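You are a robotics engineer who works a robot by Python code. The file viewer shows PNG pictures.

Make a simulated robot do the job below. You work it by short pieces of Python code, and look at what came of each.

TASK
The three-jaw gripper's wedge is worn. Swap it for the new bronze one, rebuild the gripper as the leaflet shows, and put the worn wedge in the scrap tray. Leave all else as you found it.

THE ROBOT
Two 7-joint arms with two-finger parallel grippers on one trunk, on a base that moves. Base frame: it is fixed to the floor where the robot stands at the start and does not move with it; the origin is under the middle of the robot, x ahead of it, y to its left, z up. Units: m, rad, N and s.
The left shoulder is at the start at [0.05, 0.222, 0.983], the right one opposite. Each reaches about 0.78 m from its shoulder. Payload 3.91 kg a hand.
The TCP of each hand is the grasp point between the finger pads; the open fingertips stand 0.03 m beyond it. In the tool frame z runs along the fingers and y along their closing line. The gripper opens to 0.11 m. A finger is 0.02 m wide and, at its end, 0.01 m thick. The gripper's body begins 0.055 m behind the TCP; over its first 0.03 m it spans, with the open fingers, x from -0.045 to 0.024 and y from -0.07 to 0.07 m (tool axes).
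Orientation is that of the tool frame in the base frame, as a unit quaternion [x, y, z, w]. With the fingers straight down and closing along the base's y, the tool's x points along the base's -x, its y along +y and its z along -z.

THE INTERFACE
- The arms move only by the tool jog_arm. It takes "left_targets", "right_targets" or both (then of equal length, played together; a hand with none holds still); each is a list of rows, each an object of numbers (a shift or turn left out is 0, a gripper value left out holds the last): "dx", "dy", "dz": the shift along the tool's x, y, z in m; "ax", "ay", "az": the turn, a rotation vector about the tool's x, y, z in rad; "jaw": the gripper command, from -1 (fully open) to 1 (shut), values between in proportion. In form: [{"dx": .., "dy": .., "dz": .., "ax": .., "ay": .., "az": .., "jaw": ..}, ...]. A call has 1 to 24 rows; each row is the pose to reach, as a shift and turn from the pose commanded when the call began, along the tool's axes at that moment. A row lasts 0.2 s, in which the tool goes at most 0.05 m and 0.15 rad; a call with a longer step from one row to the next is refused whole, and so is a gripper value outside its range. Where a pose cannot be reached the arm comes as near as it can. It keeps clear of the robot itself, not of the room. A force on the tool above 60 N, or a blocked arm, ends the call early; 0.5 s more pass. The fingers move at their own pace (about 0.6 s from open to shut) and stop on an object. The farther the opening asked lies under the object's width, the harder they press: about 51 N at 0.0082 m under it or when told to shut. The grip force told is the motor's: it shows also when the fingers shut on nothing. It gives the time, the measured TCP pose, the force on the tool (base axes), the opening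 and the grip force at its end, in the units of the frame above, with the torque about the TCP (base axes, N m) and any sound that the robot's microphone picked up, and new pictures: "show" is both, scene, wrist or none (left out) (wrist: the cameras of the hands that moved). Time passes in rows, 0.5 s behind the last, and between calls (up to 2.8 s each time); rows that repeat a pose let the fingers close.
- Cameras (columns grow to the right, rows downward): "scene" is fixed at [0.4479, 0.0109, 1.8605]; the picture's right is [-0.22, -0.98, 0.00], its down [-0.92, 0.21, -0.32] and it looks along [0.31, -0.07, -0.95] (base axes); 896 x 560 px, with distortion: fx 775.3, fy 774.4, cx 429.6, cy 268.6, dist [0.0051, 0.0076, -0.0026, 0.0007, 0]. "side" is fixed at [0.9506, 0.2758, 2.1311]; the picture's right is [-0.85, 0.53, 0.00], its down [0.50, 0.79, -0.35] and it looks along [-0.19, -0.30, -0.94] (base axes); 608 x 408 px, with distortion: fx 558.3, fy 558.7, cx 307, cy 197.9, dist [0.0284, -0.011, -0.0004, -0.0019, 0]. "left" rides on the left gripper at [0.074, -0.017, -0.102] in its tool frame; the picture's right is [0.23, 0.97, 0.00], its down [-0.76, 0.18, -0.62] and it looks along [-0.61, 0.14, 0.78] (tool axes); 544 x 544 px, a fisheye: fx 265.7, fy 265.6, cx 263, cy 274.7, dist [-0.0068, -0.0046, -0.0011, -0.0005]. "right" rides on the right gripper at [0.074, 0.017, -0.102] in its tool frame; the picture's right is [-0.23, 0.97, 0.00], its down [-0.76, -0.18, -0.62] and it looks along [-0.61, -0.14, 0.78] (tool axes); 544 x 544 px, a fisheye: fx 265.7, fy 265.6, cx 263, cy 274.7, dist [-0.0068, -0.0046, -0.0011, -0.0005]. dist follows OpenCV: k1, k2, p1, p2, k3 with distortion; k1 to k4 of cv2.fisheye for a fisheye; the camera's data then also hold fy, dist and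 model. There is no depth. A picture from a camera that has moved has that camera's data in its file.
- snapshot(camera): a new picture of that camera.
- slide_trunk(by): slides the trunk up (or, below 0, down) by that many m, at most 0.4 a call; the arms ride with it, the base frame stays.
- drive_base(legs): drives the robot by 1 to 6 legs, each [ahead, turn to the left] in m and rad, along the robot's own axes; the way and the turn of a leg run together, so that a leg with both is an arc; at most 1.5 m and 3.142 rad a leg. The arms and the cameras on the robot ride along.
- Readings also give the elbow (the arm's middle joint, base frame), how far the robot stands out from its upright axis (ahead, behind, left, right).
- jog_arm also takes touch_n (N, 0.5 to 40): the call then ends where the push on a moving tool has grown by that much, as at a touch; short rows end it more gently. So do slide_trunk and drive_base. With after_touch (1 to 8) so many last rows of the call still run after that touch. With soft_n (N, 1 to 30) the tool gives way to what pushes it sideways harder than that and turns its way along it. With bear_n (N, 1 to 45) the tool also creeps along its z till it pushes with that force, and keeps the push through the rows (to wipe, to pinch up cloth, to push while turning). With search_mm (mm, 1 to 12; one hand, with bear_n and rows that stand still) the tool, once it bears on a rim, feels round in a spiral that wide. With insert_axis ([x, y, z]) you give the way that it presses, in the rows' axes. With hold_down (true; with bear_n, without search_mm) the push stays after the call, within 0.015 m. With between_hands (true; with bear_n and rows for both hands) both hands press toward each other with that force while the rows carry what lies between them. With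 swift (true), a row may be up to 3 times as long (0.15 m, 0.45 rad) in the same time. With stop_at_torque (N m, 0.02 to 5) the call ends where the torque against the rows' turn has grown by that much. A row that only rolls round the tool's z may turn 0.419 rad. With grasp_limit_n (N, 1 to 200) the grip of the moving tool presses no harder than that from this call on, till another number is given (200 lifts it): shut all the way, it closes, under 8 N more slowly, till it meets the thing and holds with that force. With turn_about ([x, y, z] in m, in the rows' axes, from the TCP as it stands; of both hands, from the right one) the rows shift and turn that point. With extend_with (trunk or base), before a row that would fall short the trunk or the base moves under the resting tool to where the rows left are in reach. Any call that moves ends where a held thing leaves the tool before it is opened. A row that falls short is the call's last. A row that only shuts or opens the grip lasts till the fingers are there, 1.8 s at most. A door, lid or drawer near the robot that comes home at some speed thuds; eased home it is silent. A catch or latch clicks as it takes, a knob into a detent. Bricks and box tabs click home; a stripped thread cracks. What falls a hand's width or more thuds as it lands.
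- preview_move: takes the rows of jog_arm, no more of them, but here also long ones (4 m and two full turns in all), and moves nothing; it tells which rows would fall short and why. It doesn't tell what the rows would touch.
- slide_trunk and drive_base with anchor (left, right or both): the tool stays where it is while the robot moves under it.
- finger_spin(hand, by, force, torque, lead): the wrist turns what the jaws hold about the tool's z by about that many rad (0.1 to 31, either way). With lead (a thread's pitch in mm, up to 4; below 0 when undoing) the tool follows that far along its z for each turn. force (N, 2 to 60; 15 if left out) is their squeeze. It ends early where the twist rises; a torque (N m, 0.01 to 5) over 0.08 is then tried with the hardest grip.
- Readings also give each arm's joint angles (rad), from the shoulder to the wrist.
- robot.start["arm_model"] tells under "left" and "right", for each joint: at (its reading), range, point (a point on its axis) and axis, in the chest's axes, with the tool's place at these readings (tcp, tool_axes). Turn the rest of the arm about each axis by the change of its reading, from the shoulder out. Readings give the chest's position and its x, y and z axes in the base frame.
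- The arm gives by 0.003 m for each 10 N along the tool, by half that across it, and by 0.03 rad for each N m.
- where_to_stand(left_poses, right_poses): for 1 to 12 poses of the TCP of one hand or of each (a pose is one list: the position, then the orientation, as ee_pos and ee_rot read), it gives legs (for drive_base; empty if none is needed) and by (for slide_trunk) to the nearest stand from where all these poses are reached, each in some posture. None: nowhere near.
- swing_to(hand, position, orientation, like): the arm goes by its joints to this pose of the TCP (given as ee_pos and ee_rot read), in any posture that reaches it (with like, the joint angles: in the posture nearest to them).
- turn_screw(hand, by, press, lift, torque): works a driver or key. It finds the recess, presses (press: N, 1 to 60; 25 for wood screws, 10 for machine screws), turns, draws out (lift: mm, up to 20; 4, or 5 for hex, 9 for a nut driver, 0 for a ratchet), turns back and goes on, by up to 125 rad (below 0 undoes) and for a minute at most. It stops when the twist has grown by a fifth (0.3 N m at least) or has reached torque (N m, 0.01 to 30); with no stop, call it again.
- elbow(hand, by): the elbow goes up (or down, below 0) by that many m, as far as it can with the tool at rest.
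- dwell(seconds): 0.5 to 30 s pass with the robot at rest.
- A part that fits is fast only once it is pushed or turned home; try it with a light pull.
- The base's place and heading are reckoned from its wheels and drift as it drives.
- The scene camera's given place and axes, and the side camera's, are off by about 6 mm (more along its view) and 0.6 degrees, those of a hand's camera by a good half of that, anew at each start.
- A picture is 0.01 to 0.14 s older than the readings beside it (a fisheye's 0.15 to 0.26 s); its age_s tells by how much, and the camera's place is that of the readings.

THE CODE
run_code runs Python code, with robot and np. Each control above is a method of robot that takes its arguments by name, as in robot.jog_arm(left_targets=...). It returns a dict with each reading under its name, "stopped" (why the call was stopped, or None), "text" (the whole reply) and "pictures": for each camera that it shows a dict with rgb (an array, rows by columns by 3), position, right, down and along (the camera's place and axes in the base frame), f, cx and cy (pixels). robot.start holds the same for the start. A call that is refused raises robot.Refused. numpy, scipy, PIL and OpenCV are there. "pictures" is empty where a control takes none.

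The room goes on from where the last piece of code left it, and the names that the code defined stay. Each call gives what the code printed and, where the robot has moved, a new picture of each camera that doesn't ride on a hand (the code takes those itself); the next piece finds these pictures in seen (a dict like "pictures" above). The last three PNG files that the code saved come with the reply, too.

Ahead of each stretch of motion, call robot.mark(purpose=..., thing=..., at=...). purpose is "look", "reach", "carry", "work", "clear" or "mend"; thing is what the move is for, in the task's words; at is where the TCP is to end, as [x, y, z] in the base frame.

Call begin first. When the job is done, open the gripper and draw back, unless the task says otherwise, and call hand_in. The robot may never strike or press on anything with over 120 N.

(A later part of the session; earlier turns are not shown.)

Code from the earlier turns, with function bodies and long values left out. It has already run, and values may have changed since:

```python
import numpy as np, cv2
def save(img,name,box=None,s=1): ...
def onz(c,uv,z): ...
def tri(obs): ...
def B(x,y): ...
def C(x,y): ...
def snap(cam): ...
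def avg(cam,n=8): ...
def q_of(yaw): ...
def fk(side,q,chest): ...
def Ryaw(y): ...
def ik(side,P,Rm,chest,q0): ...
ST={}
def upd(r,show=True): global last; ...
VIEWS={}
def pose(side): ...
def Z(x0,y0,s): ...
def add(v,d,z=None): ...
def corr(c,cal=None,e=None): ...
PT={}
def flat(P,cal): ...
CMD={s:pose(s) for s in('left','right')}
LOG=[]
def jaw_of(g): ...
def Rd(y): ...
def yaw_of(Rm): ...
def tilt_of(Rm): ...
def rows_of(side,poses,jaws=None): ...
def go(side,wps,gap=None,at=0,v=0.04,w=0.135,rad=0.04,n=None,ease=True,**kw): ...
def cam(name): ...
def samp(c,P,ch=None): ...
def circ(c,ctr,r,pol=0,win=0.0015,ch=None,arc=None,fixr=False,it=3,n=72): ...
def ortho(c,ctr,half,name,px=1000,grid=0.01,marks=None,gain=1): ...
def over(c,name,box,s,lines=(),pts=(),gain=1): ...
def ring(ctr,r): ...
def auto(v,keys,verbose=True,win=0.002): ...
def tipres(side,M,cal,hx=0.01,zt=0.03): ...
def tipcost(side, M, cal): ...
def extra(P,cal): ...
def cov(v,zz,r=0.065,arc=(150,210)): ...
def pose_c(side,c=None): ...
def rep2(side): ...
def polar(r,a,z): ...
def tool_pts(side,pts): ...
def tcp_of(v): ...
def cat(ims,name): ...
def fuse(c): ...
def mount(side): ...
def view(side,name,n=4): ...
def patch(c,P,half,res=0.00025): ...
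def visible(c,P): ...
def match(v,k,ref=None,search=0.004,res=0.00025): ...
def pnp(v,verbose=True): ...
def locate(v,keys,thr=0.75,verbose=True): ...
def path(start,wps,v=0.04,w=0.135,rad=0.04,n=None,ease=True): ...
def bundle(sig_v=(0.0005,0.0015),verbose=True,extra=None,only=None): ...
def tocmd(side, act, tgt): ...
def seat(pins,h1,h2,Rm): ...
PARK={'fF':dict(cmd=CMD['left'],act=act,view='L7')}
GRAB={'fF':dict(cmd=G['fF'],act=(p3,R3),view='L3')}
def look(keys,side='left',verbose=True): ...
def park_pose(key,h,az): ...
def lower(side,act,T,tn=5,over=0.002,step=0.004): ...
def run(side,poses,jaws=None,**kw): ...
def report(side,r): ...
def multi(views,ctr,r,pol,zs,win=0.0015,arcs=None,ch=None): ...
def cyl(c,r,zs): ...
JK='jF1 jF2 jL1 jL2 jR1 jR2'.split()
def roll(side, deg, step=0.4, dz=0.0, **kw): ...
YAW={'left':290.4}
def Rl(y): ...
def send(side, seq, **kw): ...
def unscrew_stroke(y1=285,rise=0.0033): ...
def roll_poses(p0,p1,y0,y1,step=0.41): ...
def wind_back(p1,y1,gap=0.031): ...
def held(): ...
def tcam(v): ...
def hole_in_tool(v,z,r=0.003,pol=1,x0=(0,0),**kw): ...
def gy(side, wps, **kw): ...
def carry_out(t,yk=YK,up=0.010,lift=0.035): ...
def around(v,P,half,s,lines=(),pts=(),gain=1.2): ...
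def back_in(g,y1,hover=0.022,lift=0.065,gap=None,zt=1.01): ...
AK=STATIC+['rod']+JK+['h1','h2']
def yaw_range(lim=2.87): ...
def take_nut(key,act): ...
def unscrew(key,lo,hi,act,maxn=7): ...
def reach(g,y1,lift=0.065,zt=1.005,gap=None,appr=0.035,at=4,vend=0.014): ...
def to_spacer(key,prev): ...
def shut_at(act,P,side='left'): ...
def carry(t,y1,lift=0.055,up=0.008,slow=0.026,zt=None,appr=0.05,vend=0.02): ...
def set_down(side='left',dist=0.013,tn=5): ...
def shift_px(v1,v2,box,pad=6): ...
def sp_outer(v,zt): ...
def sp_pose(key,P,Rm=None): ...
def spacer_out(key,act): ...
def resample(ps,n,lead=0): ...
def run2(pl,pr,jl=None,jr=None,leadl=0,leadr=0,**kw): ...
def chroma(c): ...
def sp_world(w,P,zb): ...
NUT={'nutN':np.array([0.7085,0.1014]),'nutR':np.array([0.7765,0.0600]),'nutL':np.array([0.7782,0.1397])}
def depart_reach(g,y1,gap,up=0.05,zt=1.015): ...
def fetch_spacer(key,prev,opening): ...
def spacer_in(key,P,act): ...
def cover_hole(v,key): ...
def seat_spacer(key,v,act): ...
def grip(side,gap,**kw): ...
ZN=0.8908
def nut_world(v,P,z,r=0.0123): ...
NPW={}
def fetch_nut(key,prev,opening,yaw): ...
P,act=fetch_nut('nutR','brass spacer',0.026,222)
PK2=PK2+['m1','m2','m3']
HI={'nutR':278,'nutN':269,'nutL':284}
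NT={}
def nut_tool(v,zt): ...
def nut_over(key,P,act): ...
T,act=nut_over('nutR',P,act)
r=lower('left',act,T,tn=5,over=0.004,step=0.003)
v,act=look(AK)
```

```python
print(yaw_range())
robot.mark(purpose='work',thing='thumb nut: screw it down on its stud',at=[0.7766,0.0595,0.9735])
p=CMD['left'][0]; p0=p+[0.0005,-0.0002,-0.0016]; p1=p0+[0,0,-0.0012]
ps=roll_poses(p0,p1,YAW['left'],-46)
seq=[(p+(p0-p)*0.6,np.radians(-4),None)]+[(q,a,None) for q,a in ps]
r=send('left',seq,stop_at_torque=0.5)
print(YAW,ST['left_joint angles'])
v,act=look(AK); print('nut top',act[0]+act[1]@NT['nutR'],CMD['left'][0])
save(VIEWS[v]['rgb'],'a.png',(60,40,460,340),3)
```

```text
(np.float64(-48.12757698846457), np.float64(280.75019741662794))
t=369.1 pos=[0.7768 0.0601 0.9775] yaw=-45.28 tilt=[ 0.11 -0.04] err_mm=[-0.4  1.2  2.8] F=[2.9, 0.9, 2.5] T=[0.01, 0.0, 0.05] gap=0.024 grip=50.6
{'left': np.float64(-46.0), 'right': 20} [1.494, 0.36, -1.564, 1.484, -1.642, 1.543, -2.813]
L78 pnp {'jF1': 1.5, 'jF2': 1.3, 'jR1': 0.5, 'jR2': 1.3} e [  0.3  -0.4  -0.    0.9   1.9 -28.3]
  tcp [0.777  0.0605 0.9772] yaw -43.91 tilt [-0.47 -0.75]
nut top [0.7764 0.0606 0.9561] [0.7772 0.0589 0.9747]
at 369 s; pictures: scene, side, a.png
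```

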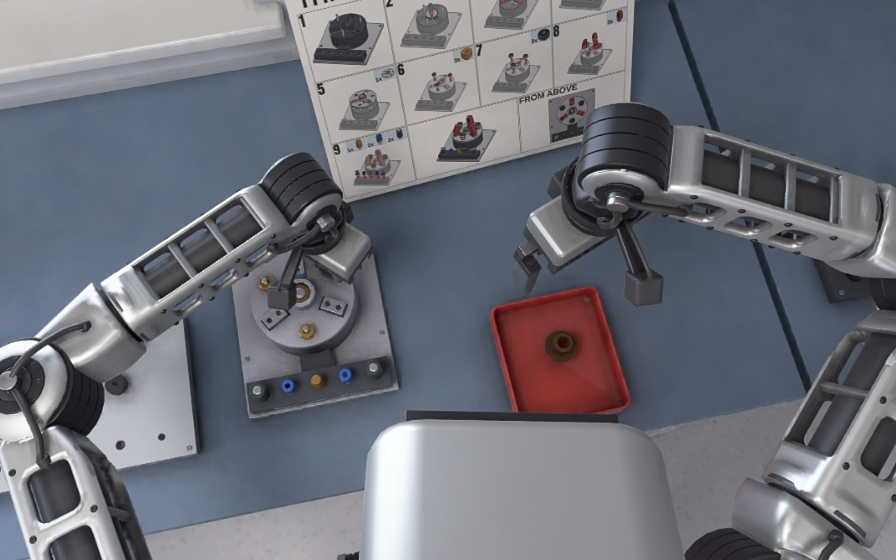

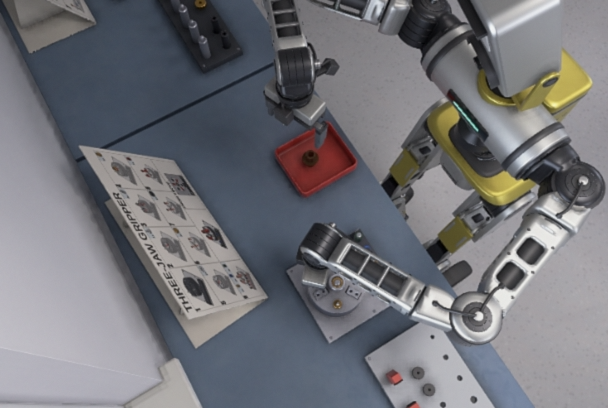

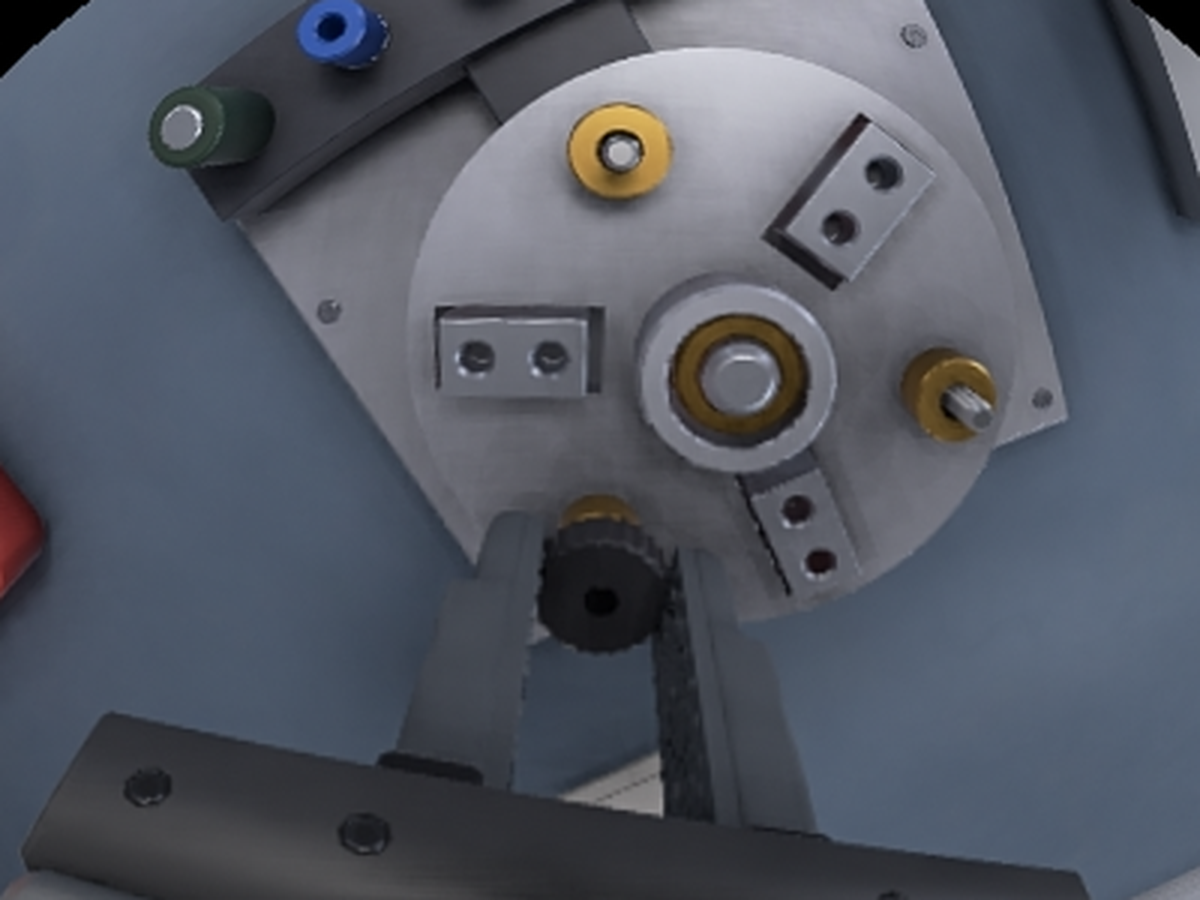

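```python
v,act=look(AK); print('nut top',act[0]+act[1]@NT['nutR'])
for vv in ['L77',v]:
    c=tcam(vv)
    print(vv,'nut in tool',nut_tool(vv,0.0211))
    for zt in [0.040,0.041,0.042]:
        print(zt,circ(c,[0.0005,0,zt],0.009,0,win=0.0015,arc=(-35,35),fixr=True))
print(LOG[-30:][0][0])
for l in LOG[-4:]: print(np.round(l[1][0],4),np.round(l[2][0],4),l[4])
print(last['text'])
```

```text
L79 pnp {'jF1': 1.5, 'jF2': 1.3, 'jR1': 0.5, 'jR2': 1.3} e [  0.3  -0.4  -0.    0.9   2.  -28.5]
  tcp [0.777  0.0605 0.9772] yaw -43.90 tilt [-0.47 -0.75]
nut top [0.7764 0.0606 0.9561]
L77 nut in tool [0.0005 0.0001 0.0211]
0.04 (array([ 0.0003, -0.0005,  0.04  ]), 0.009, np.float64(0.5134414831423892))
0.041 (array([-0.0007,  0.0015,  0.041 ]), 0.009, np.float64(0.11563266624839419))
0.042 (array([-0.0012,  0.0016,  0.042 ]), 0.009, np.float64(0.14533803787660132))
L79 nut in tool [0.0006 0.     0.0211]
0.04 (array([-0.0002,  0.0014,  0.04  ]), 0.009, np.float64(0.1912726677210443))
0.041 (array([-0.0006,  0.0015,  0.041 ]), 0.009, np.float64(0.20212165375214264))
0.042 (array([-0.0011,  0.0016,  0.042 ]), 0.009, np.float64(0.18896310960251878))
right
[0.7063 0.3028 0.9127] [0.7055 0.3044 0.912 ] [0.2993, -0.0004, 1.1989]
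[0.7766 0.0595 0.9926] [0.7758 0.0604 0.991 ] [0.3004, 0.0007, 1.1992]
[0.7767 0.0591 0.9775] [0.7774 0.0595 0.9775] [0.3006, 0.0005, 1.1992]
[0.7772 0.0589 0.9747] [0.7768 0.0601 0.9775] [0.3006, 0.0008, 1.1992]
time: 369.1
left_ee_pos: [0.7768, 0.0601, 0.9775]
left_ee_rot: [0.385, 0.923, 0.0, 0.001]
left_wrist_force: [2.9, 0.9, 2.5]
left_wrist_torque: [0.01, 0.0, 0.05]
left_finger_gap: 0.024
left_grip_force: 50.6
left_joint angles: [1.494, 0.36, -1.564, 1.484, -1.642, 1.543, -2.813]
left_elbow: [0.6341, 0.3112, 1.1739]
right_ee_pos: [0.6783, -0.1882, 1.1407]
right_ee_rot: [-0.173, 0.985, -0.003, 0.002]
right_wrist_force: [0.4, 0.4, -0.4]
right_wrist_torque: [0.01, 0.01, 0.0]
right_finger_gap: 0.1098
right_grip_force: 0.0
right_joint angles: [1.813, 0.867, -1.398, 1.983, -1.281, 1.833, -2.318]
right_elbow: [0.5498, -0.4351, 1.248]
left joints allow a turn about the tool's z of: [0.175, -5.76]
trunk travel left (down, up): [-0.44, 0.042]
robot x, y, heading: [0.3019, 0.003, 0.007]
stands out: [0.534, 0.293, 0.367, 0.5]
chest position: [0.3006, 0.0008, 1.1992]
chest axes: [[1.0, 0.0054, -0.0002], [-0.0054, 1.0, -0.0001], [0.0002, 0.0001, 1.0]]
at 369 s; pictures: none, as the robot has not moved
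```

```python
def screw_stroke(y1,push=0.003,adv=0.001,step=0.41,**kw):
    p=CMD['left'][0]; p0=p-[0,0,push]; p1=p0-[0,0,adv]
    ps=roll_poses(p0,p1,YAW['left'],y1,step)
    ps[0]=(p+(ps[0][0]-p)*0.5,ps[0][1])
    return send('left',[(p,0.0,1.0)]+[(q,a,None) for q,a in ps],**kw)
def spacer_gap(v):
    return circ(tcam(v),[-0.0005,0.0012,0.041],0.009,0,win=0.0015,arc=(-35,35),fixr=True)[0]
r=wind_back([0.7773,0.0589,0.9775],278)
v,act=look(AK); print(act[0], nut_world(v,NUT['nutR'],0.956))
save(VIEWS[v]['rgb'],'a.png',(160,140,360,280),5)
r=screw_stroke(-46,push=0.0035,adv=0.001,stop_at_torque=0.5)
v,act=look(AK); print(act[0],CMD['left'][0],nut_tool(v,0.0211),spacer_gap(v))
save(VIEWS[v]['rgb'],'b.png',(160,140,360,280),5)
```

```text
t=373.5 pos=[0.7766 0.0594 0.9784] yaw=-81.81 tilt=[0.16 0.01] err_mm=[-0.7  0.5  0.9] F=[-0.2, -0.6, 0.5] T=[-0.01, -0.02, -0.01] gap=0.031 grip=0.1
L80 pnp {'scrNR': 0.3, 'scrNL': 0.1, 'scrFL': 0.4, 'bL': 0.5, 'bR': 0.4, 'gR': 0.3, 'rod': 0.6, 'jF1': 0.4, 'jF2': 0.4, 'jL1': 0.6, 'jL2': 0.4, 'jR2': 1.4} e [-0.3 -0.1  1.3  0.7 -2.   3.2]
  tcp [0.7762 0.0588 0.9773] yaw -82.03 tilt [0.11 0.09]
[0.7762 0.0588 0.9773] (array([0.7767, 0.0606, 0.956 ]), (array([0.7768, 0.0601, 0.956 ]), np.float64(0.0031963258923312105), np.float64(0.06927688235479584)))
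t=377.5 pos=[0.7766 0.061  0.9774] yaw=-45.54 tilt=[0.26 0.02] err_mm=[-0.7  2.1  4.4] F=[-0.2, 0.3, 7.5] T=[0.03, 0.02, 0.02] gap=0.0241 grip=51.0
L81 pnp {'scrNR': 0.3, 'scrNL': 1.0, 'scrFL': 0.7, 'rod': 1.2, 'jF1': 0.4, 'jF2': 0.3, 'jL1': 1.1, 'jL2': 1.2, 'jR1': 1.0, 'jR2': 0.7} e [ -1.3   0.2   0.9  -0.6  11.  -22.9]
  tcp [0.7771 0.0602 0.977 ] yaw -44.05 tilt [ 0.1  -0.32]
[0.7771 0.0602 0.977 ] [0.7773 0.0589 0.973 ] [ 0.0016 -0.0003  0.0211] [0.0003 0.0007 0.041 ]
at 377 s; pictures: scene, side, a.png, b.png
```

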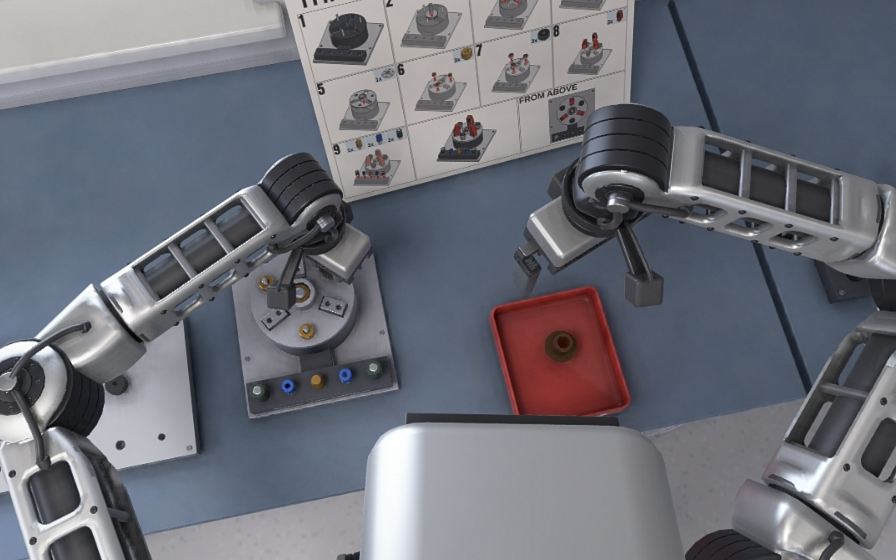

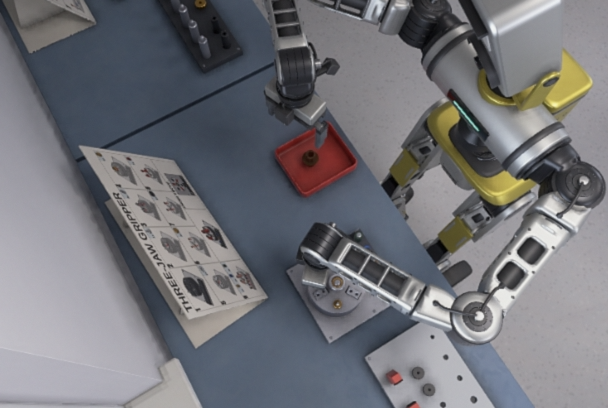

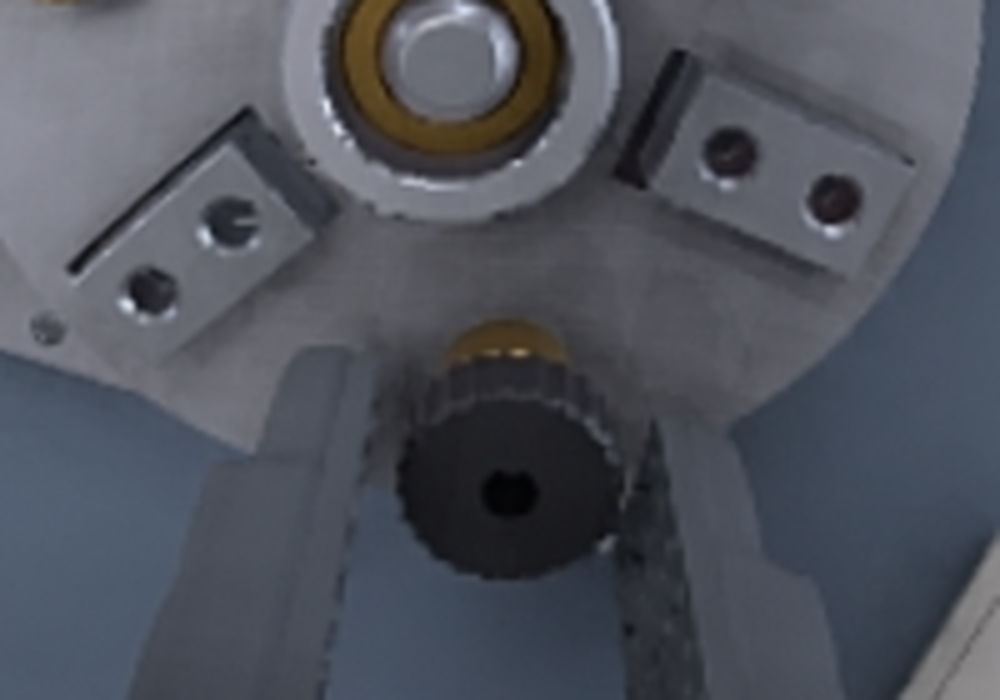

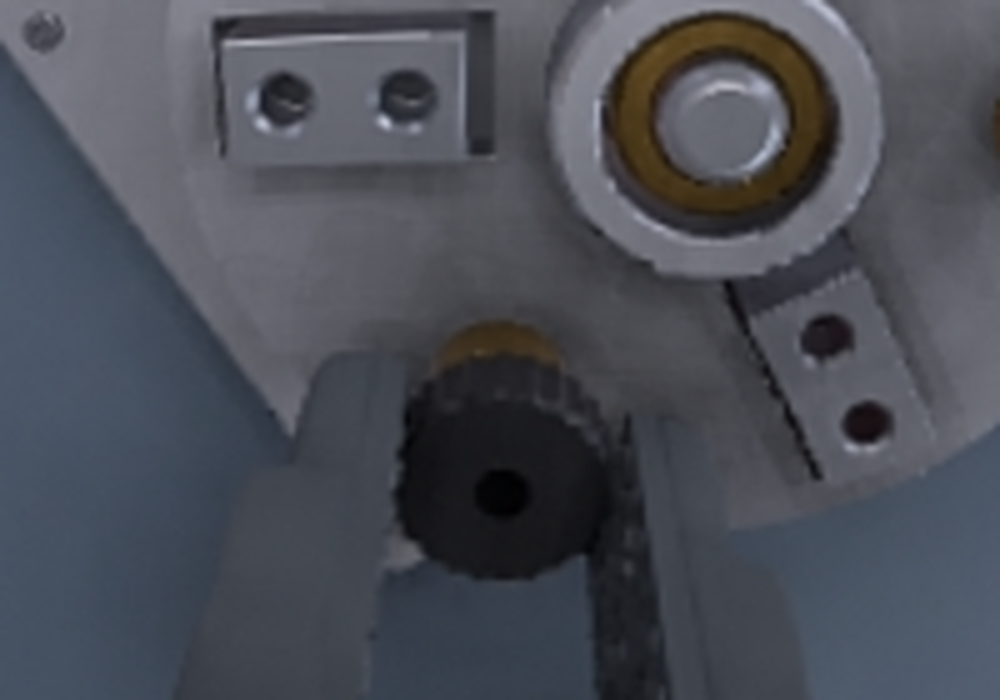

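```python
for vv in ['L77','L79','L80','L81']:
    c=tcam(vv); print(vv,nut_tool(vv,0.0211),circ(c,[0.001,0,0.0211],0.0031,0,win=0.0015)[0],spacer_gap(vv))
robot.mark(purpose='work',thing='thumb nut: light pull to feel that the thread has caught',at=[0.7766,0.0595,0.978])
p,Rm=CMD['left']
r=run('left',[(np.r_[p[:2],z],Rm) for z in (0.9765,0.979,0.9795)])
v,act=look(AK); print(act[0],nut_tool(v,0.0211),spacer_gap(v))
save(VIEWS[v]['rgb'],'b.png',(160,140,360,280),5)
```

```text
L77 [0.0005 0.0001 0.0211] [0.     0.0002 0.0211] [-0.0007  0.0015  0.041 ]
L79 [0.0006 0.     0.0211] [-0.0001  0.0002  0.0211] [-0.0006  0.0015  0.041 ]
L80 [0.0018 0.0005 0.0211] [0.0014 0.0008 0.0211] [0.0005 0.0025 0.041 ]
L81 [ 0.0016 -0.0003  0.0211] [ 0.0011 -0.      0.0211] [0.0003 0.0007 0.041 ]
t=378.3 pos=[0.7767 0.061  0.9774] yaw=-45.39 tilt=[ 0.11 -0.04] err_mm=[-0.6  2.1 -2.1] F=[2.9, -0.4, -6.8] T=[-0.12, -0.04, 0.0] gap=0.0241 grip=50.5
L82 pnp {'scrNR': 0.4, 'scrNL': 0.3, 'scrFL': 0.3, 'bR': 0.3, 'gR': 0.2, 'pFR': 0.1, 'rod': 0.5, 'jF1': 0.7, 'jF2': 0.2, 'jL1': 0.5, 'jL2': 0.5} e [-0.6  0.6  0.6 -0.3 -0.   0.9]
  tcp [0.7768 0.0597 0.9775] yaw -45.45 tilt [ 0.19 -0.03]
[0.7768 0.0597 0.9775] [ 0.0016 -0.0003  0.0211] [0.0003 0.0009 0.041 ]
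at 378 s; pictures: scene, side, b.png
```

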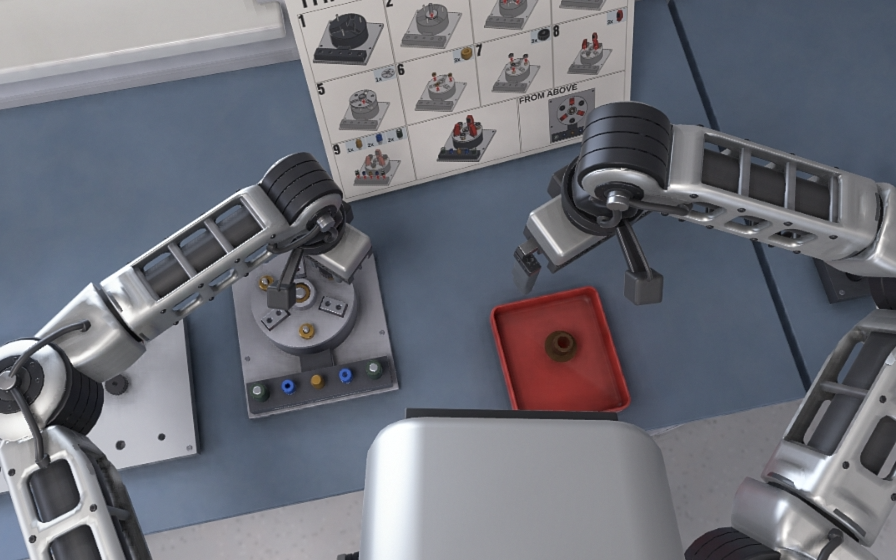

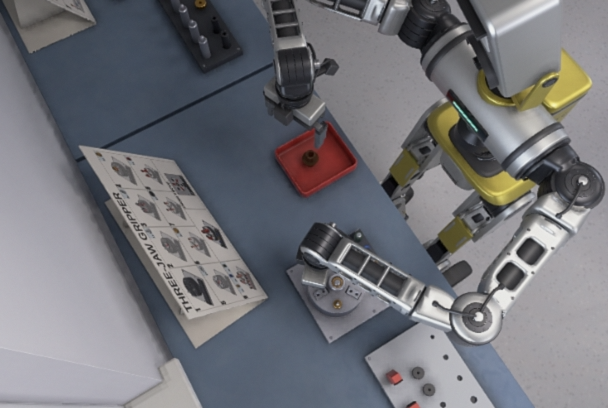

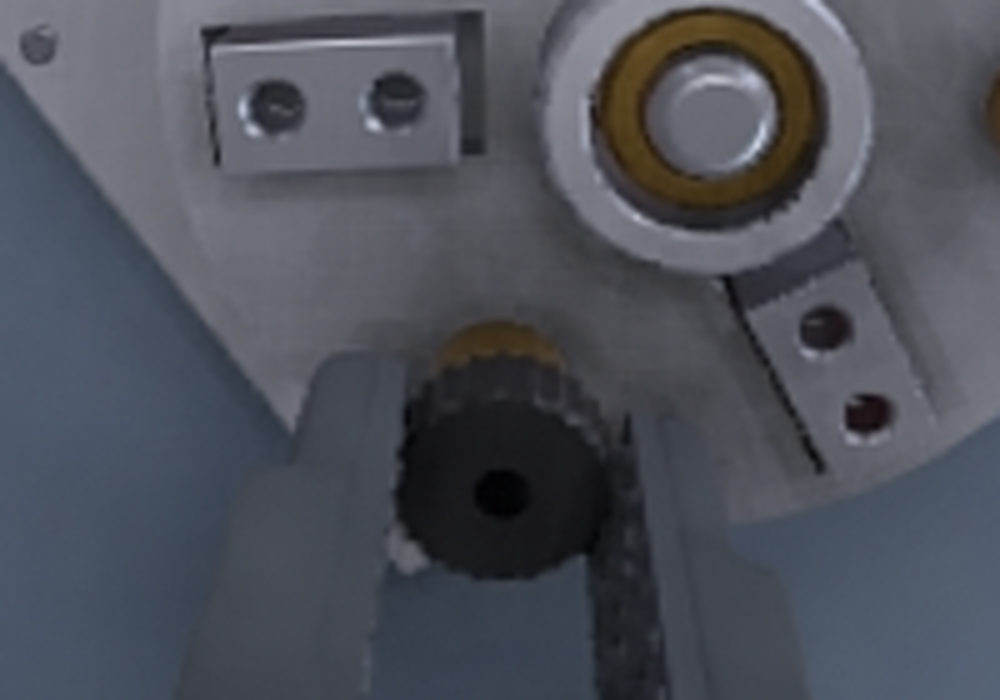

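```python
def screw_stroke(y1,push=0.0015,adv=0.001,step=0.41,dxy=(0,0),jaw=1.0,**kw):
    p=CMD['left'][0]; p0=p-[0,0,push]; p1=p0+[dxy[0],dxy[1],-adv]
    ps=roll_poses(p0,p1,YAW['left'],y1,step)
    ps[0]=(p+(ps[0][0]-p)*0.5,ps[0][1])
    return send('left',[(p,0.0,jaw)]+[(q,a,None) for q,a in ps],**kw)
def rewind(p1,y1,gap=0.031):
    # open (easing any push or pull), then roll back
    p=CMD['left'][0].copy(); p[2]=np.clip(pose('left')[0][2],p[2]-0.003,p[2]+0.003)
    return send('left',[(p,0.0,jaw_of(gap))]+[(q,a,None) for q,a in roll_poses(p,np.array(p1),YAW['left'],y1)])
def nutz(v,key):
    # height of the nut's top from its bore, seen against the stud's axis
    c=cam(v); h=circ(c,np.r_[NUT[key],0.954],0.0031,0,win=0.0018)[0]; o=np.array(c['position']); d=h-o
    t=((np.array(NUT[key])-o[:2])@d[:2])/(d[:2]@d[:2]); return o[2]+t*d[2]
robot.mark(purpose='work',thing='thumb nut: screw it down on its stud',at=[0.7766,0.0595,0.9745])
for i,z in enumerate((0.9762,0.9755)):
    r=rewind([0.7775,0.0598,z],278)
    v,act=look(AK); print('open',act[0],'nut z',nutz(v,'nutR'),nut_tool(v,0.0211)-spacer_gap(v))
    r=screw_stroke(-47,dxy=(-0.0001,-0.0006),stop_at_torque=0.4)
    v,act=look(AK); print('end',act[0],nut_tool(v,0.0211),spacer_gap(v))
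    if r['stopped']: break
save(VIEWS[v]['rgb'],'b.png',(160,140,360,280),5)
print([ (vv,round(nutz(vv,'nutR'),4)) for vv in ['L77','L80','L82']])
```

```text
t=382.0 pos=[0.7755 0.0603 0.9771] yaw=-81.72 tilt=[-0.09  0.07] err_mm=[-2.   0.5  0.9] F=[0.2, 0.2, 0.7] T=[0.03, -0.01, 0.03] gap=0.0312 grip=0.0
L83 pnp {'rod': 1.1, 'jF1': 0.2, 'jF2': 0.8, 'jL1': 0.2, 'jL2': 0.4, 'jR1': 1.1, 'jR2': 0.6} e [ 0.6 -1.1  0.9  0.9 -0.8 30.4]
  tcp [0.7763 0.0607 0.9757] yaw -83.12 tilt [0.93 0.58]
open [0.7763 0.0607 0.9757] nut z 0.9543140829606154 [ 0.0015 -0.0019 -0.0199]
t=386.1 pos=[0.776  0.0611 0.9754] yaw=-47.03 tilt=[-0.15 -0.06] err_mm=[-1.4  1.9  1.7] F=[-1.2, 4.3, 5.5] T=[-0.02, -0.02, 0.03] gap=0.0247 grip=51.1
L84 pnp {'scrNR': 0.2, 'scrNL': 0.6, 'scrFL': 0.3, 'bR': 0.2, 'gR': 0.1, 'pFR': 0.2, 'rod': 0.6, 'jF1': 0.8, 'jF2': 0.2, 'jL1': 0.4, 'jL2': 0.5} e [-0.8  0.5  0.1  0.3  5.9 -6.3]
  tcp [0.776  0.0607 0.9759] yaw -46.54 tilt [-0.13 -0.04]
end [0.776  0.0607 0.9759] [-0.0002 -0.0002  0.0211] [-0.0016  0.0017  0.041 ]
t=389.9 pos=[0.7772 0.0602 0.9754] yaw=-81.72 tilt=[0.16 0.01] err_mm=[-0.3  0.4 -0.1] F=[-0.9, -0.2, -0.1] T=[-0.02, -0.02, 0.01] gap=0.0304 grip=0.0
L85 pnp {'scrNR': 0.7, 'scrNL': 0.1, 'scrFL': 0.1, 'bL': 0.3, 'bR': 0.3, 'gR': 0.1, 'rod': 0.6, 'jF1': 0.6, 'jF2': 0.2, 'jL1': 0.6, 'jL2': 0.3} e [-0.1 -0.2  0.4  1.4 -0.1 -0.1]
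  tcp [0.7772 0.0604 0.976 ] yaw -81.73 tilt [0.09 0.11]
open [0.7772 0.0604 0.976 ] nut z 0.9542577670047394 [ 0.0014 -0.0012 -0.0199]
t=393.9 pos=[0.7768 0.0612 0.9753] yaw=-47.03 tilt=[0. 0.] err_mm=[-0.6  2.   2.3] F=[-0.2, 0.6, 4.1] T=[0.03, 0.04, -0.02] gap=0.0247 grip=50.2
L86 pnp {'scrNR': 0.3, 'scrNL': 0.5, 'scrFL': 0.5, 'bR': 0.3, 'gR': 0.1, 'rod': 0.6, 'jF1': 0.7, 'jF2': 0.3, 'jL1': 0.6, 'jL2': 0.7, 'jR2': 1.5} e [ -1.    0.2  -0.    0.1  10.6 -18.3]
  tcp [0.7765 0.0604 0.975 ] yaw -45.79 tilt [-0.09 -0.14]
end [0.7765 0.0604 0.975 ] [ 0.0007 -0.0002  0.0211] [-0.0008  0.0006  0.041 ]
[('L77', np.float64(0.9572)), ('L80', np.float64(0.956)), ('L82', np.float64(0.9554))]
at 394 s; pictures: scene, side, b.png
```

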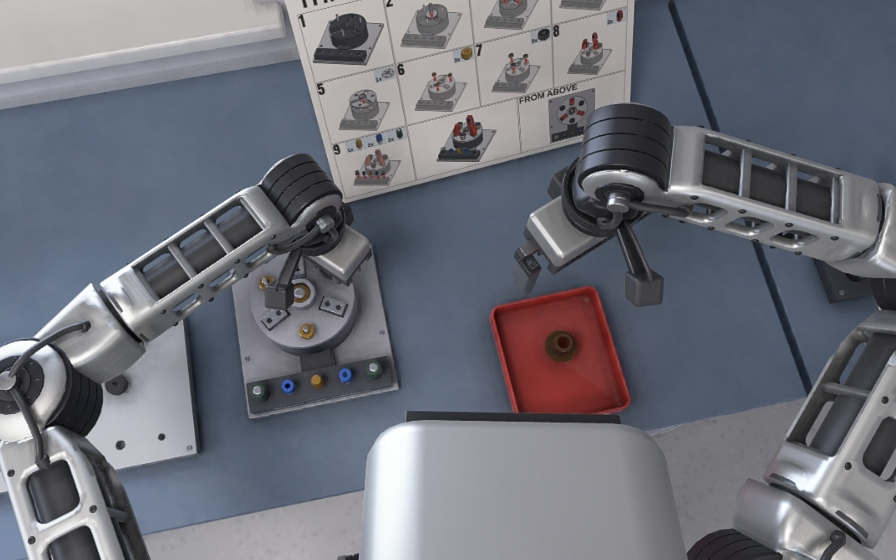

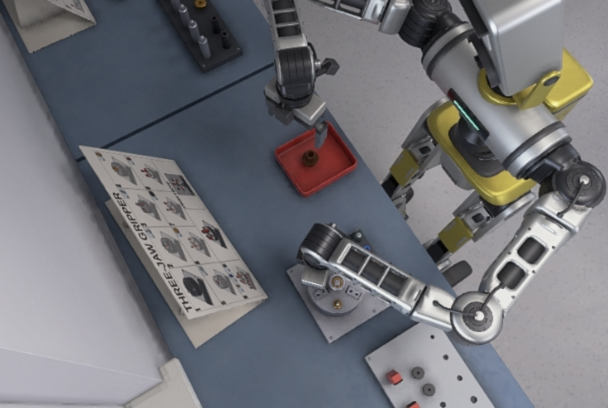

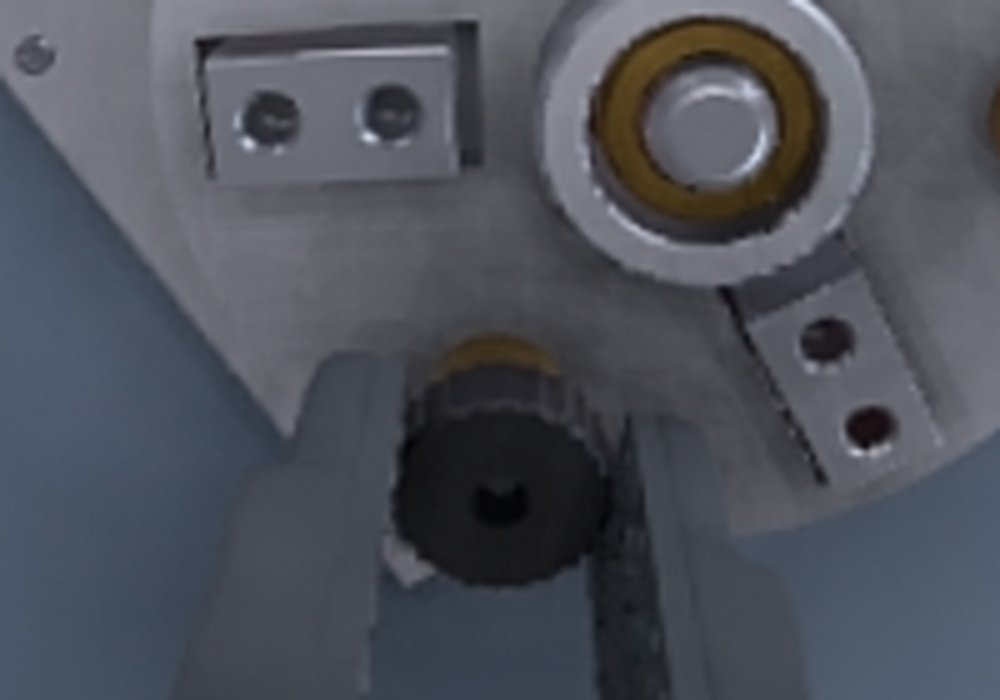

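```python
r=rewind([0.7772,0.0596,0.9742],278)
v,act=look(AK); print('open',act[0],'nut z',nutz(v,'nutR'),nut_tool(v,0.0211)-spacer_gap(v))
save(VIEWS[v]['rgb'],'a.png',(160,140,360,280),5)
def slow_stroke(ang,step=0.2,push=0.001,jaw=None,tq=0.3):
    p=CMD['left'][0]; A=np.radians(ang); n=int(np.ceil(A/step)); 
    seq=[] if jaw is None else [(p,0.0,jaw)]
    seq+=[(p-[0,0,push*min(1,(i+1)/3)+0.001*A*(i+1)/n/6.28],-A*(i+1)/n,None) for i in range(n)]
    return send('left',seq,stop_at_torque=tq)
r=slow_stroke(260,0.2,jaw=jaw_of(0.0195))
print(YAW,last['text'][-600:])
v,act=look(AK); print('end',act[0],'nut z',nutz(v,'nutR'),nut_tool(v,0.0211),spacer_gap(v))
save(VIEWS[v]['rgb'],'b.png',(160,140,360,280),5)
```

```text
t=397.5 pos=[0.7756 0.0614 0.9756] yaw=-81.72 tilt=[-0.01  0.16] err_mm=[-1.6  1.8  1.4] F=[0.4, 0.2, 0.3] T=[0.01, 0.02, -0.03] gap=0.0305 grip=0.0
L87 pnp {'rod': 0.9, 'jF1': 0.2, 'jF2': 0.9, 'jL1': 0.2, 'jL2': 0.3, 'jR1': 1.2, 'jR2': 0.7} e [ 0.3 -0.4  1.7  0.5 -1.1 28.8]
  tcp [0.7756 0.0605 0.9741] yaw -83.07 tilt [0.91 0.55]
open [0.7756 0.0605 0.9741] nut z 0.9525438349324045 [ 0.0015 -0.0007 -0.0199]
t=404.9 pos=[0.7759 0.0606 0.9745] yaw=79.29 tilt=[0.18 0.15] err_mm=[-1.3  1.   1.9] F=[1.1, -0.2, 0.4] T=[0.0, 0.02, -0.15] gap=0.0243 grip=28.3
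   > stopped in row 20 (left hand): the torque grew by the amount asked; the commanded pose is now the measured one
{'left': np.float64(78.88130859070978), 'right': 20} orque: [0.04, 0.01, -0.04]
right_finger_gap: 0.1098
right_grip_force: 0.0
right_joint angles: [1.815, 0.867, -1.396, 1.981, -1.279, 1.833, -2.32]
right_elbow: [0.5544, -0.4337, 1.2487]
left joints allow a turn about the tool's z of: [2.269, -3.665]
trunk travel left (down, up): [-0.44, 0.043]
robot x, y, heading: [0.3019, 0.003, 0.007]
stands out: [0.536, 0.293, 0.369, 0.5]
chest position: [0.3001, -0.0002, 1.1979]
chest axes: [[1.0, 0.0053, 0.0], [-0.0053, 1.0, 0.0], [0.0, 0.0, 1.0]]
stopped in row 20 (left hand): the torque grew by the amount asked; the commanded pose is now the measured one
L88 pnp {'scrNR': 0.2, 'scrFR': 0.2, 'bL': 0.4, 'bR': 0.1, 'gR': 0.1, 'jF1': 0.4, 'jR2': 1.1} e [-0.7 -0.1  0.4  1.4 -1.6  1.8]
  tcp [0.7765 0.0601 0.9744] yaw 79.08 tilt [0.15 0.14]
end [0.7765 0.0601 0.9744] nut z 0.9540325685445084 [ 0.0007 -0.0005  0.0211] [-0.0008  0.0008  0.041 ]
at 405 s; pictures: scene, side, a.png, b.png
```

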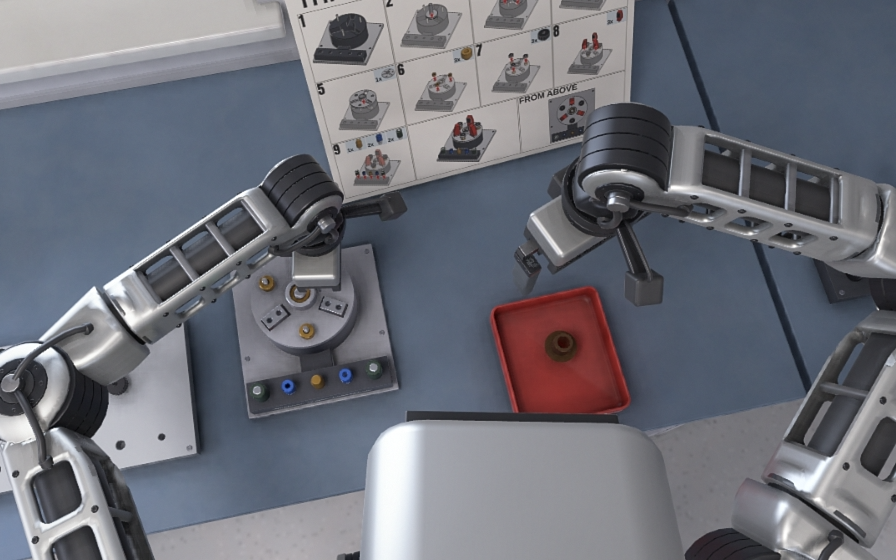

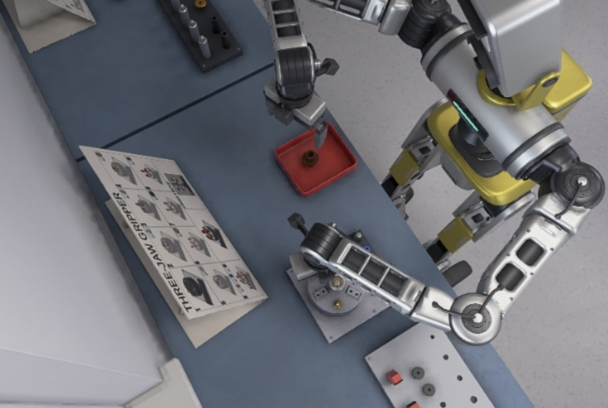

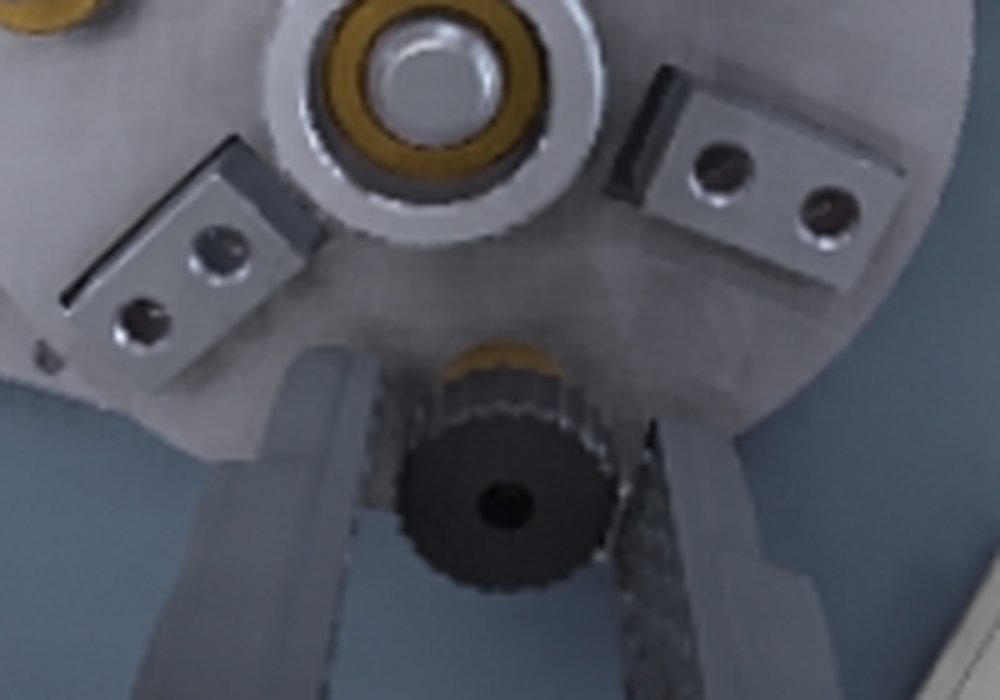

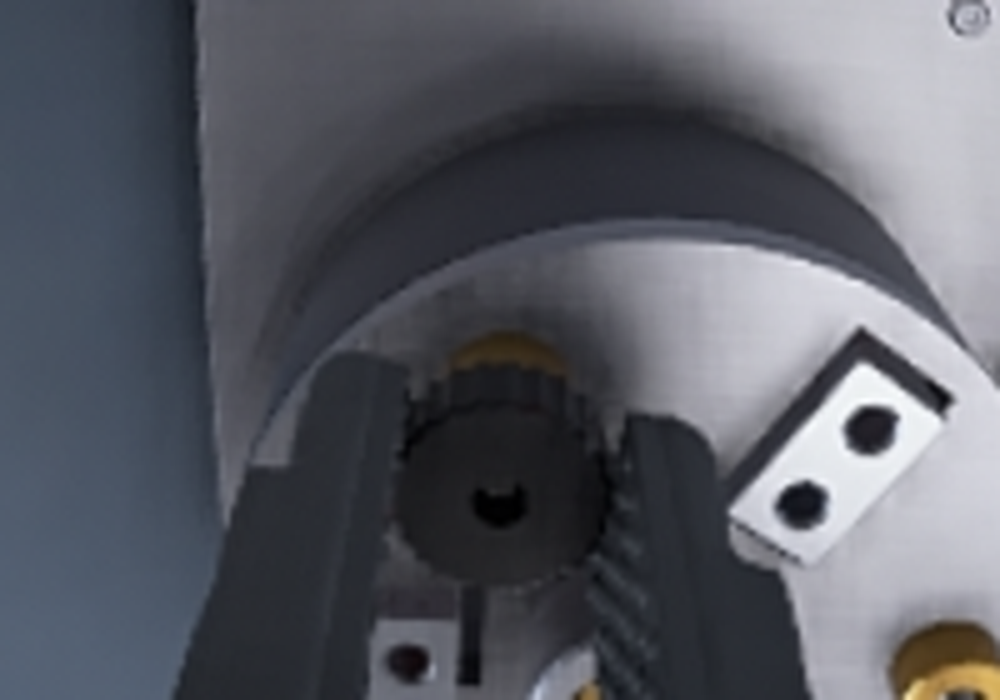

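```python
print({k:(v.get('view') if isinstance(v,dict) else v) for k,v in GRAB.items()})
CMD['left']=pose('left'); YAW['left']=yaw_of(CMD['left'][1])
p=CMD['left'][0]
seq=[(p,0.0,1.0)]+[(p,-a,None) for a in np.cumsum([0.012]*4+[0.02]*4+[0.03]*6)]
r=send('left',seq,stop_at_torque=0.6)
print(YAW)
v,act=look(AK); print('end',act[0],'nut z',nutz(v,'nutR'),nut_tool(v,0.0211),spacer_gap(v))
save(VIEWS[v]['rgb'],'b.png',(160,140,360,280),5)
```

```text
{'fF': 'L3', 'fL': 'L9', 'fR': 'L13', 'nutL': 'L19', 'spnutN': 'L36', 'spnutR': 'L42', 'spnutL': 'L46', 'cover': 'L50', 'worn': 'R55'}
t=408.6 pos=[0.776  0.0606 0.9745] yaw=62.67 tilt=[0.2  0.12] err_mm=[0.1 0.  0. ] F=[0.3, 0.3, -0.4] T=[0.02, -0.03, 0.33] gap=0.024 grip=50.1
{'left': np.float64(61.6414750266468), 'right': 20}
L89 pnp {'scrFR': 1.0, 'jF1': 1.2, 'jR1': 0.2, 'jR2': 0.7} e [  0.   -0.2   0.2  -0.1   0.4 -10.1]
  tcp [0.7764 0.0605 0.9741] yaw 63.16 tilt [0.51 0.07]
end [0.7764 0.0605 0.9741] nut z 0.9539608790545973 [ 0.0007 -0.0003  0.0211] [-0.0009  0.0008  0.041 ]
at 409 s; pictures: scene, side, b.png
```

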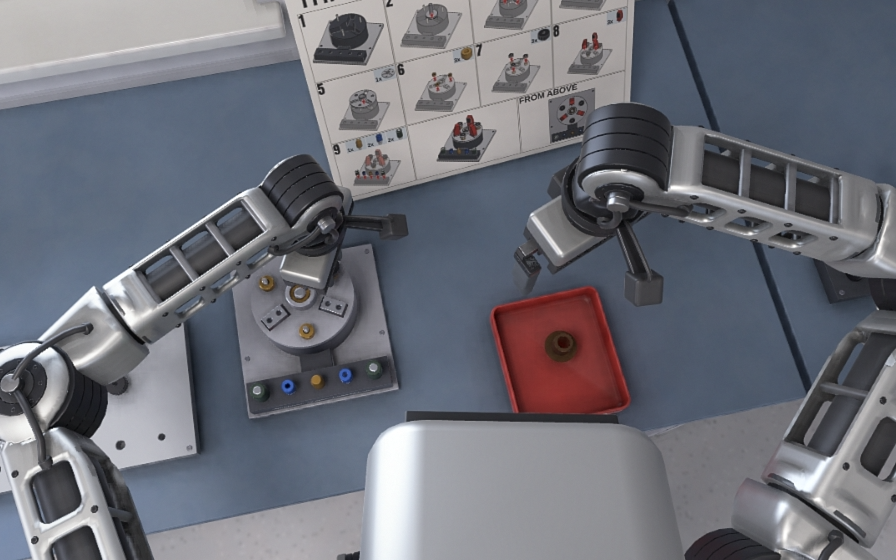

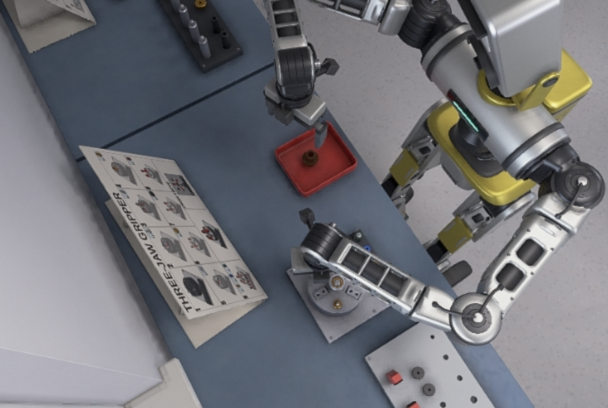

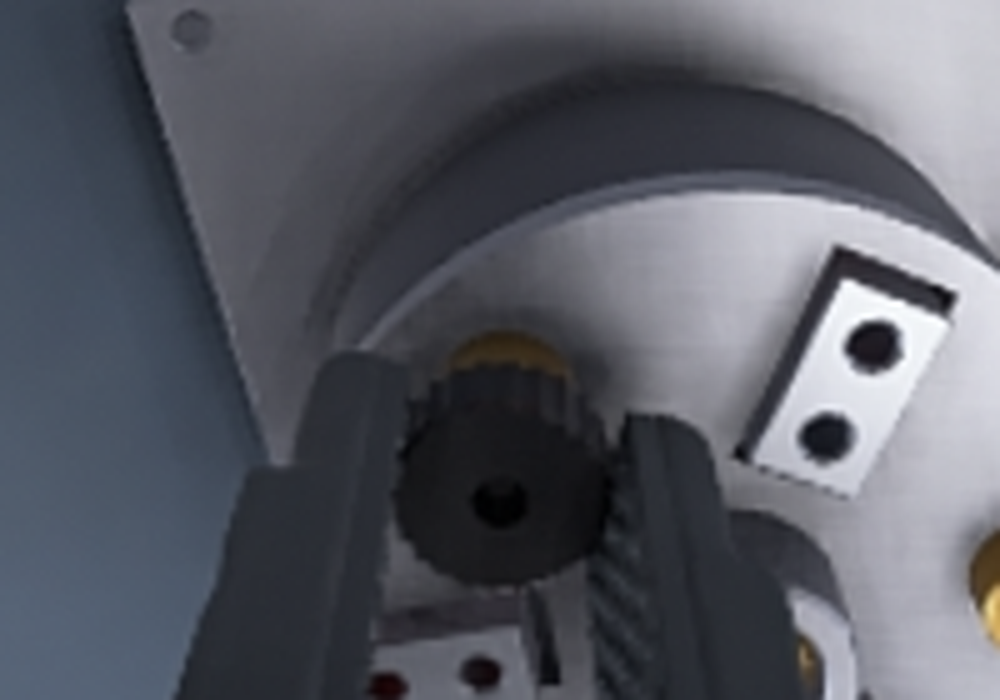

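```python
for name in VIEWS:
    if not name.startswith('L'): continue
    try: k=int(name[1:])
    except: continue
    if not (1<=k<=35 or k>=77): continue
    p,Rm=tcp_of(name)
    if abs(p[0]-0.75)<0.1 and abs(p[1]-0.1)<0.1:
        out=[]
        for key in NUT:
            try: out.append((key,round(float(nutz(name,key)),4)))
            except Exception as e: out.append((key,None))
        print(name,p,round(yaw_of(Rm),1),out)
```

```text
L1 [0.7966 0.0992 1.0632] -1.1 [('nutN', 0.9468), ('nutR', 0.9542), ('nutL', 0.9532)]
L2 [0.7933 0.1001 0.9815] -1.7 [('nutN', 0.947), ('nutR', 0.9532), ('nutL', 0.953)]
L3 [0.7937 0.1003 0.9816] -1.7 [('nutN', 0.9466), ('nutR', 0.9536), ('nutL', 0.9534)]
L4 [0.7944 0.0993 1.004 ] -1.6 [('nutN', 0.946), ('nutR', 0.9538), ('nutL', 0.9529)]
L8 [0.7342 0.1357 1.0289] 118.4 [('nutN', 0.9525), ('nutR', 0.9466), ('nutL', 0.9534)]
L9 [0.7355 0.1342 0.9794] 118.8 [('nutN', 0.9528), ('nutR', 0.9467), ('nutL', 0.9532)]
L12 [0.7312 0.0653 1.0297] 58.6 [('nutN', 0.9566), ('nutR', 0.9534), ('nutL', 0.9528)]
L13 [0.7337 0.0653 0.9808] 58.6 [('nutN', 0.9527), ('nutR', 0.9534), ('nutL', 0.9554)]
L16 [0.7779 0.1422 0.9975] -30.3 [('nutN', 0.9536), ('nutR', 0.9531), ('nutL', 0.9531)]
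L17 [0.778  0.1398 0.9757] -30.2 [('nutN', 0.9532), ('nutR', 0.953), ('nutL', 0.9529)]
L18 [0.7783 0.1395 0.9733] -29.7 [('nutN', 0.9534), ('nutR', 0.9531), ('nutL', 0.954)]
L19 [0.7782 0.1404 0.9734] 118.9 [('nutN', 0.9528), ('nutR', 0.9517), ('nutL', 0.9543)]
L20 [0.778  0.14   0.9736] 120.0 [('nutN', 0.9532), ('nutR', 0.953), ('nutL', 0.9542)]
L21 [0.7785 0.1398 0.9777] -69.6 [('nutN', 0.9531), ('nutR', 0.9537), ('nutL', 0.9551)]
L22 [0.7789 0.1398 0.9756] -37.9 [('nutN', 0.9535), ('nutR', 0.953), ('nutL', 0.9558)]
L23 [0.7776 0.1394 0.9753] -76.5 [('nutN', 0.9527), ('nutR', 0.9544), ('nutL', 0.9547)]
L24 [0.7776 0.1402 0.9771] -76.1 [('nutN', 0.9523), ('nutR', 0.9546), ('nutL', 0.9561)]
L25 [0.7788 0.1396 0.9824] -75.5 [('nutN', 0.9532), ('nutR', 0.954), ('nutL', 0.9531)]
L27 [0.7085 0.1024 0.9949] -24.9 [('nutN', 0.9545), ('nutR', 0.9544), ('nutL', 0.9546)]
L28 [0.7085 0.1012 0.9731] -57.4 [('nutN', 0.9533), ('nutR', 0.9537), ('nutL', 0.9533)]
L29 [0.7084 0.1024 0.9817] -89.4 [('nutN', 0.9539), ('nutR', 0.9524), ('nutL', 0.9514)]
L31 [0.7759 0.0604 0.9974] -22.0 [('nutN', 0.9469), ('nutR', 0.9537), ('nutL', 0.9565)]
L32 [0.7762 0.0612 0.9726] -48.2 [('nutN', 0.9441), ('nutR', 0.9534), ('nutL', 0.9522)]
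L33 [0.7785 0.0608 0.9816] -80.5 [('nutN', 0.9514), ('nutR', 0.9541), ('nutL', 0.9573)]
L35 [0.7087 0.103  0.9605] 151.8 [('nutN', 0.9566), ('nutR', 0.9408), ('nutL', 0.9484)]
L77 [0.7766 0.0595 0.9775] -81.6 [('nutN', 0.952), ('nutR', 0.9572), ('nutL', 0.9443)]
L78 [0.777  0.0605 0.9772] -43.9 [('nutN', 0.974), ('nutR', 0.9565), ('nutL', 0.9538)]
L79 [0.777  0.0605 0.9772] -43.9 [('nutN', 0.9738), ('nutR', 0.9565), ('nutL', 0.9538)]
L80 [0.7762 0.0588 0.9773] -82.0 [('nutN', 0.9496), ('nutR', 0.956), ('nutL', 0.9428)]
L81 [0.7771 0.0602 0.977 ] -44.0 [('nutN', 0.9549), ('nutR', 0.9548), ('nutL', 0.951)]
L82 [0.7768 0.0597 0.9775] -45.5 [('nutN', 0.9695), ('nutR', 0.9554), ('nutL', 0.9507)]
L83 [0.7763 0.0607 0.9757] -83.1 [('nutN', 0.9506), ('nutR', 0.9543), ('nutL', 0.9487)]
L84 [0.776  0.0607 0.9759] -46.5 [('nutN', 0.9391), ('nutR', 0.9546), ('nutL', 0.9518)]
L85 [0.7772 0.0604 0.976 ] -81.7 [('nutN', 0.9518), ('nutR', 0.9543), ('nutL', 0.943)]
L86 [0.7765 0.0604 0.975 ] -45.8 [('nutN', 0.9479), ('nutR', 0.9539), ('nutL', 0.9568)]
L87 [0.7756 0.0605 0.9741] -83.1 [('nutN', 0.9499), ('nutR', 0.9525), ('nutL', 0.9489)]
L88 [0.7765 0.0601 0.9744] 79.1 [('nutN', 0.9551), ('nutR', 0.954), ('nutL', 0.9535)]
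L89 [0.7764 0.0605 0.9741] 63.2 [('nutN', 0.9513), ('nutR', 0.954), ('nutL', 0.9542)]
at 409 s; pictures: none, as the robot has not moved
```

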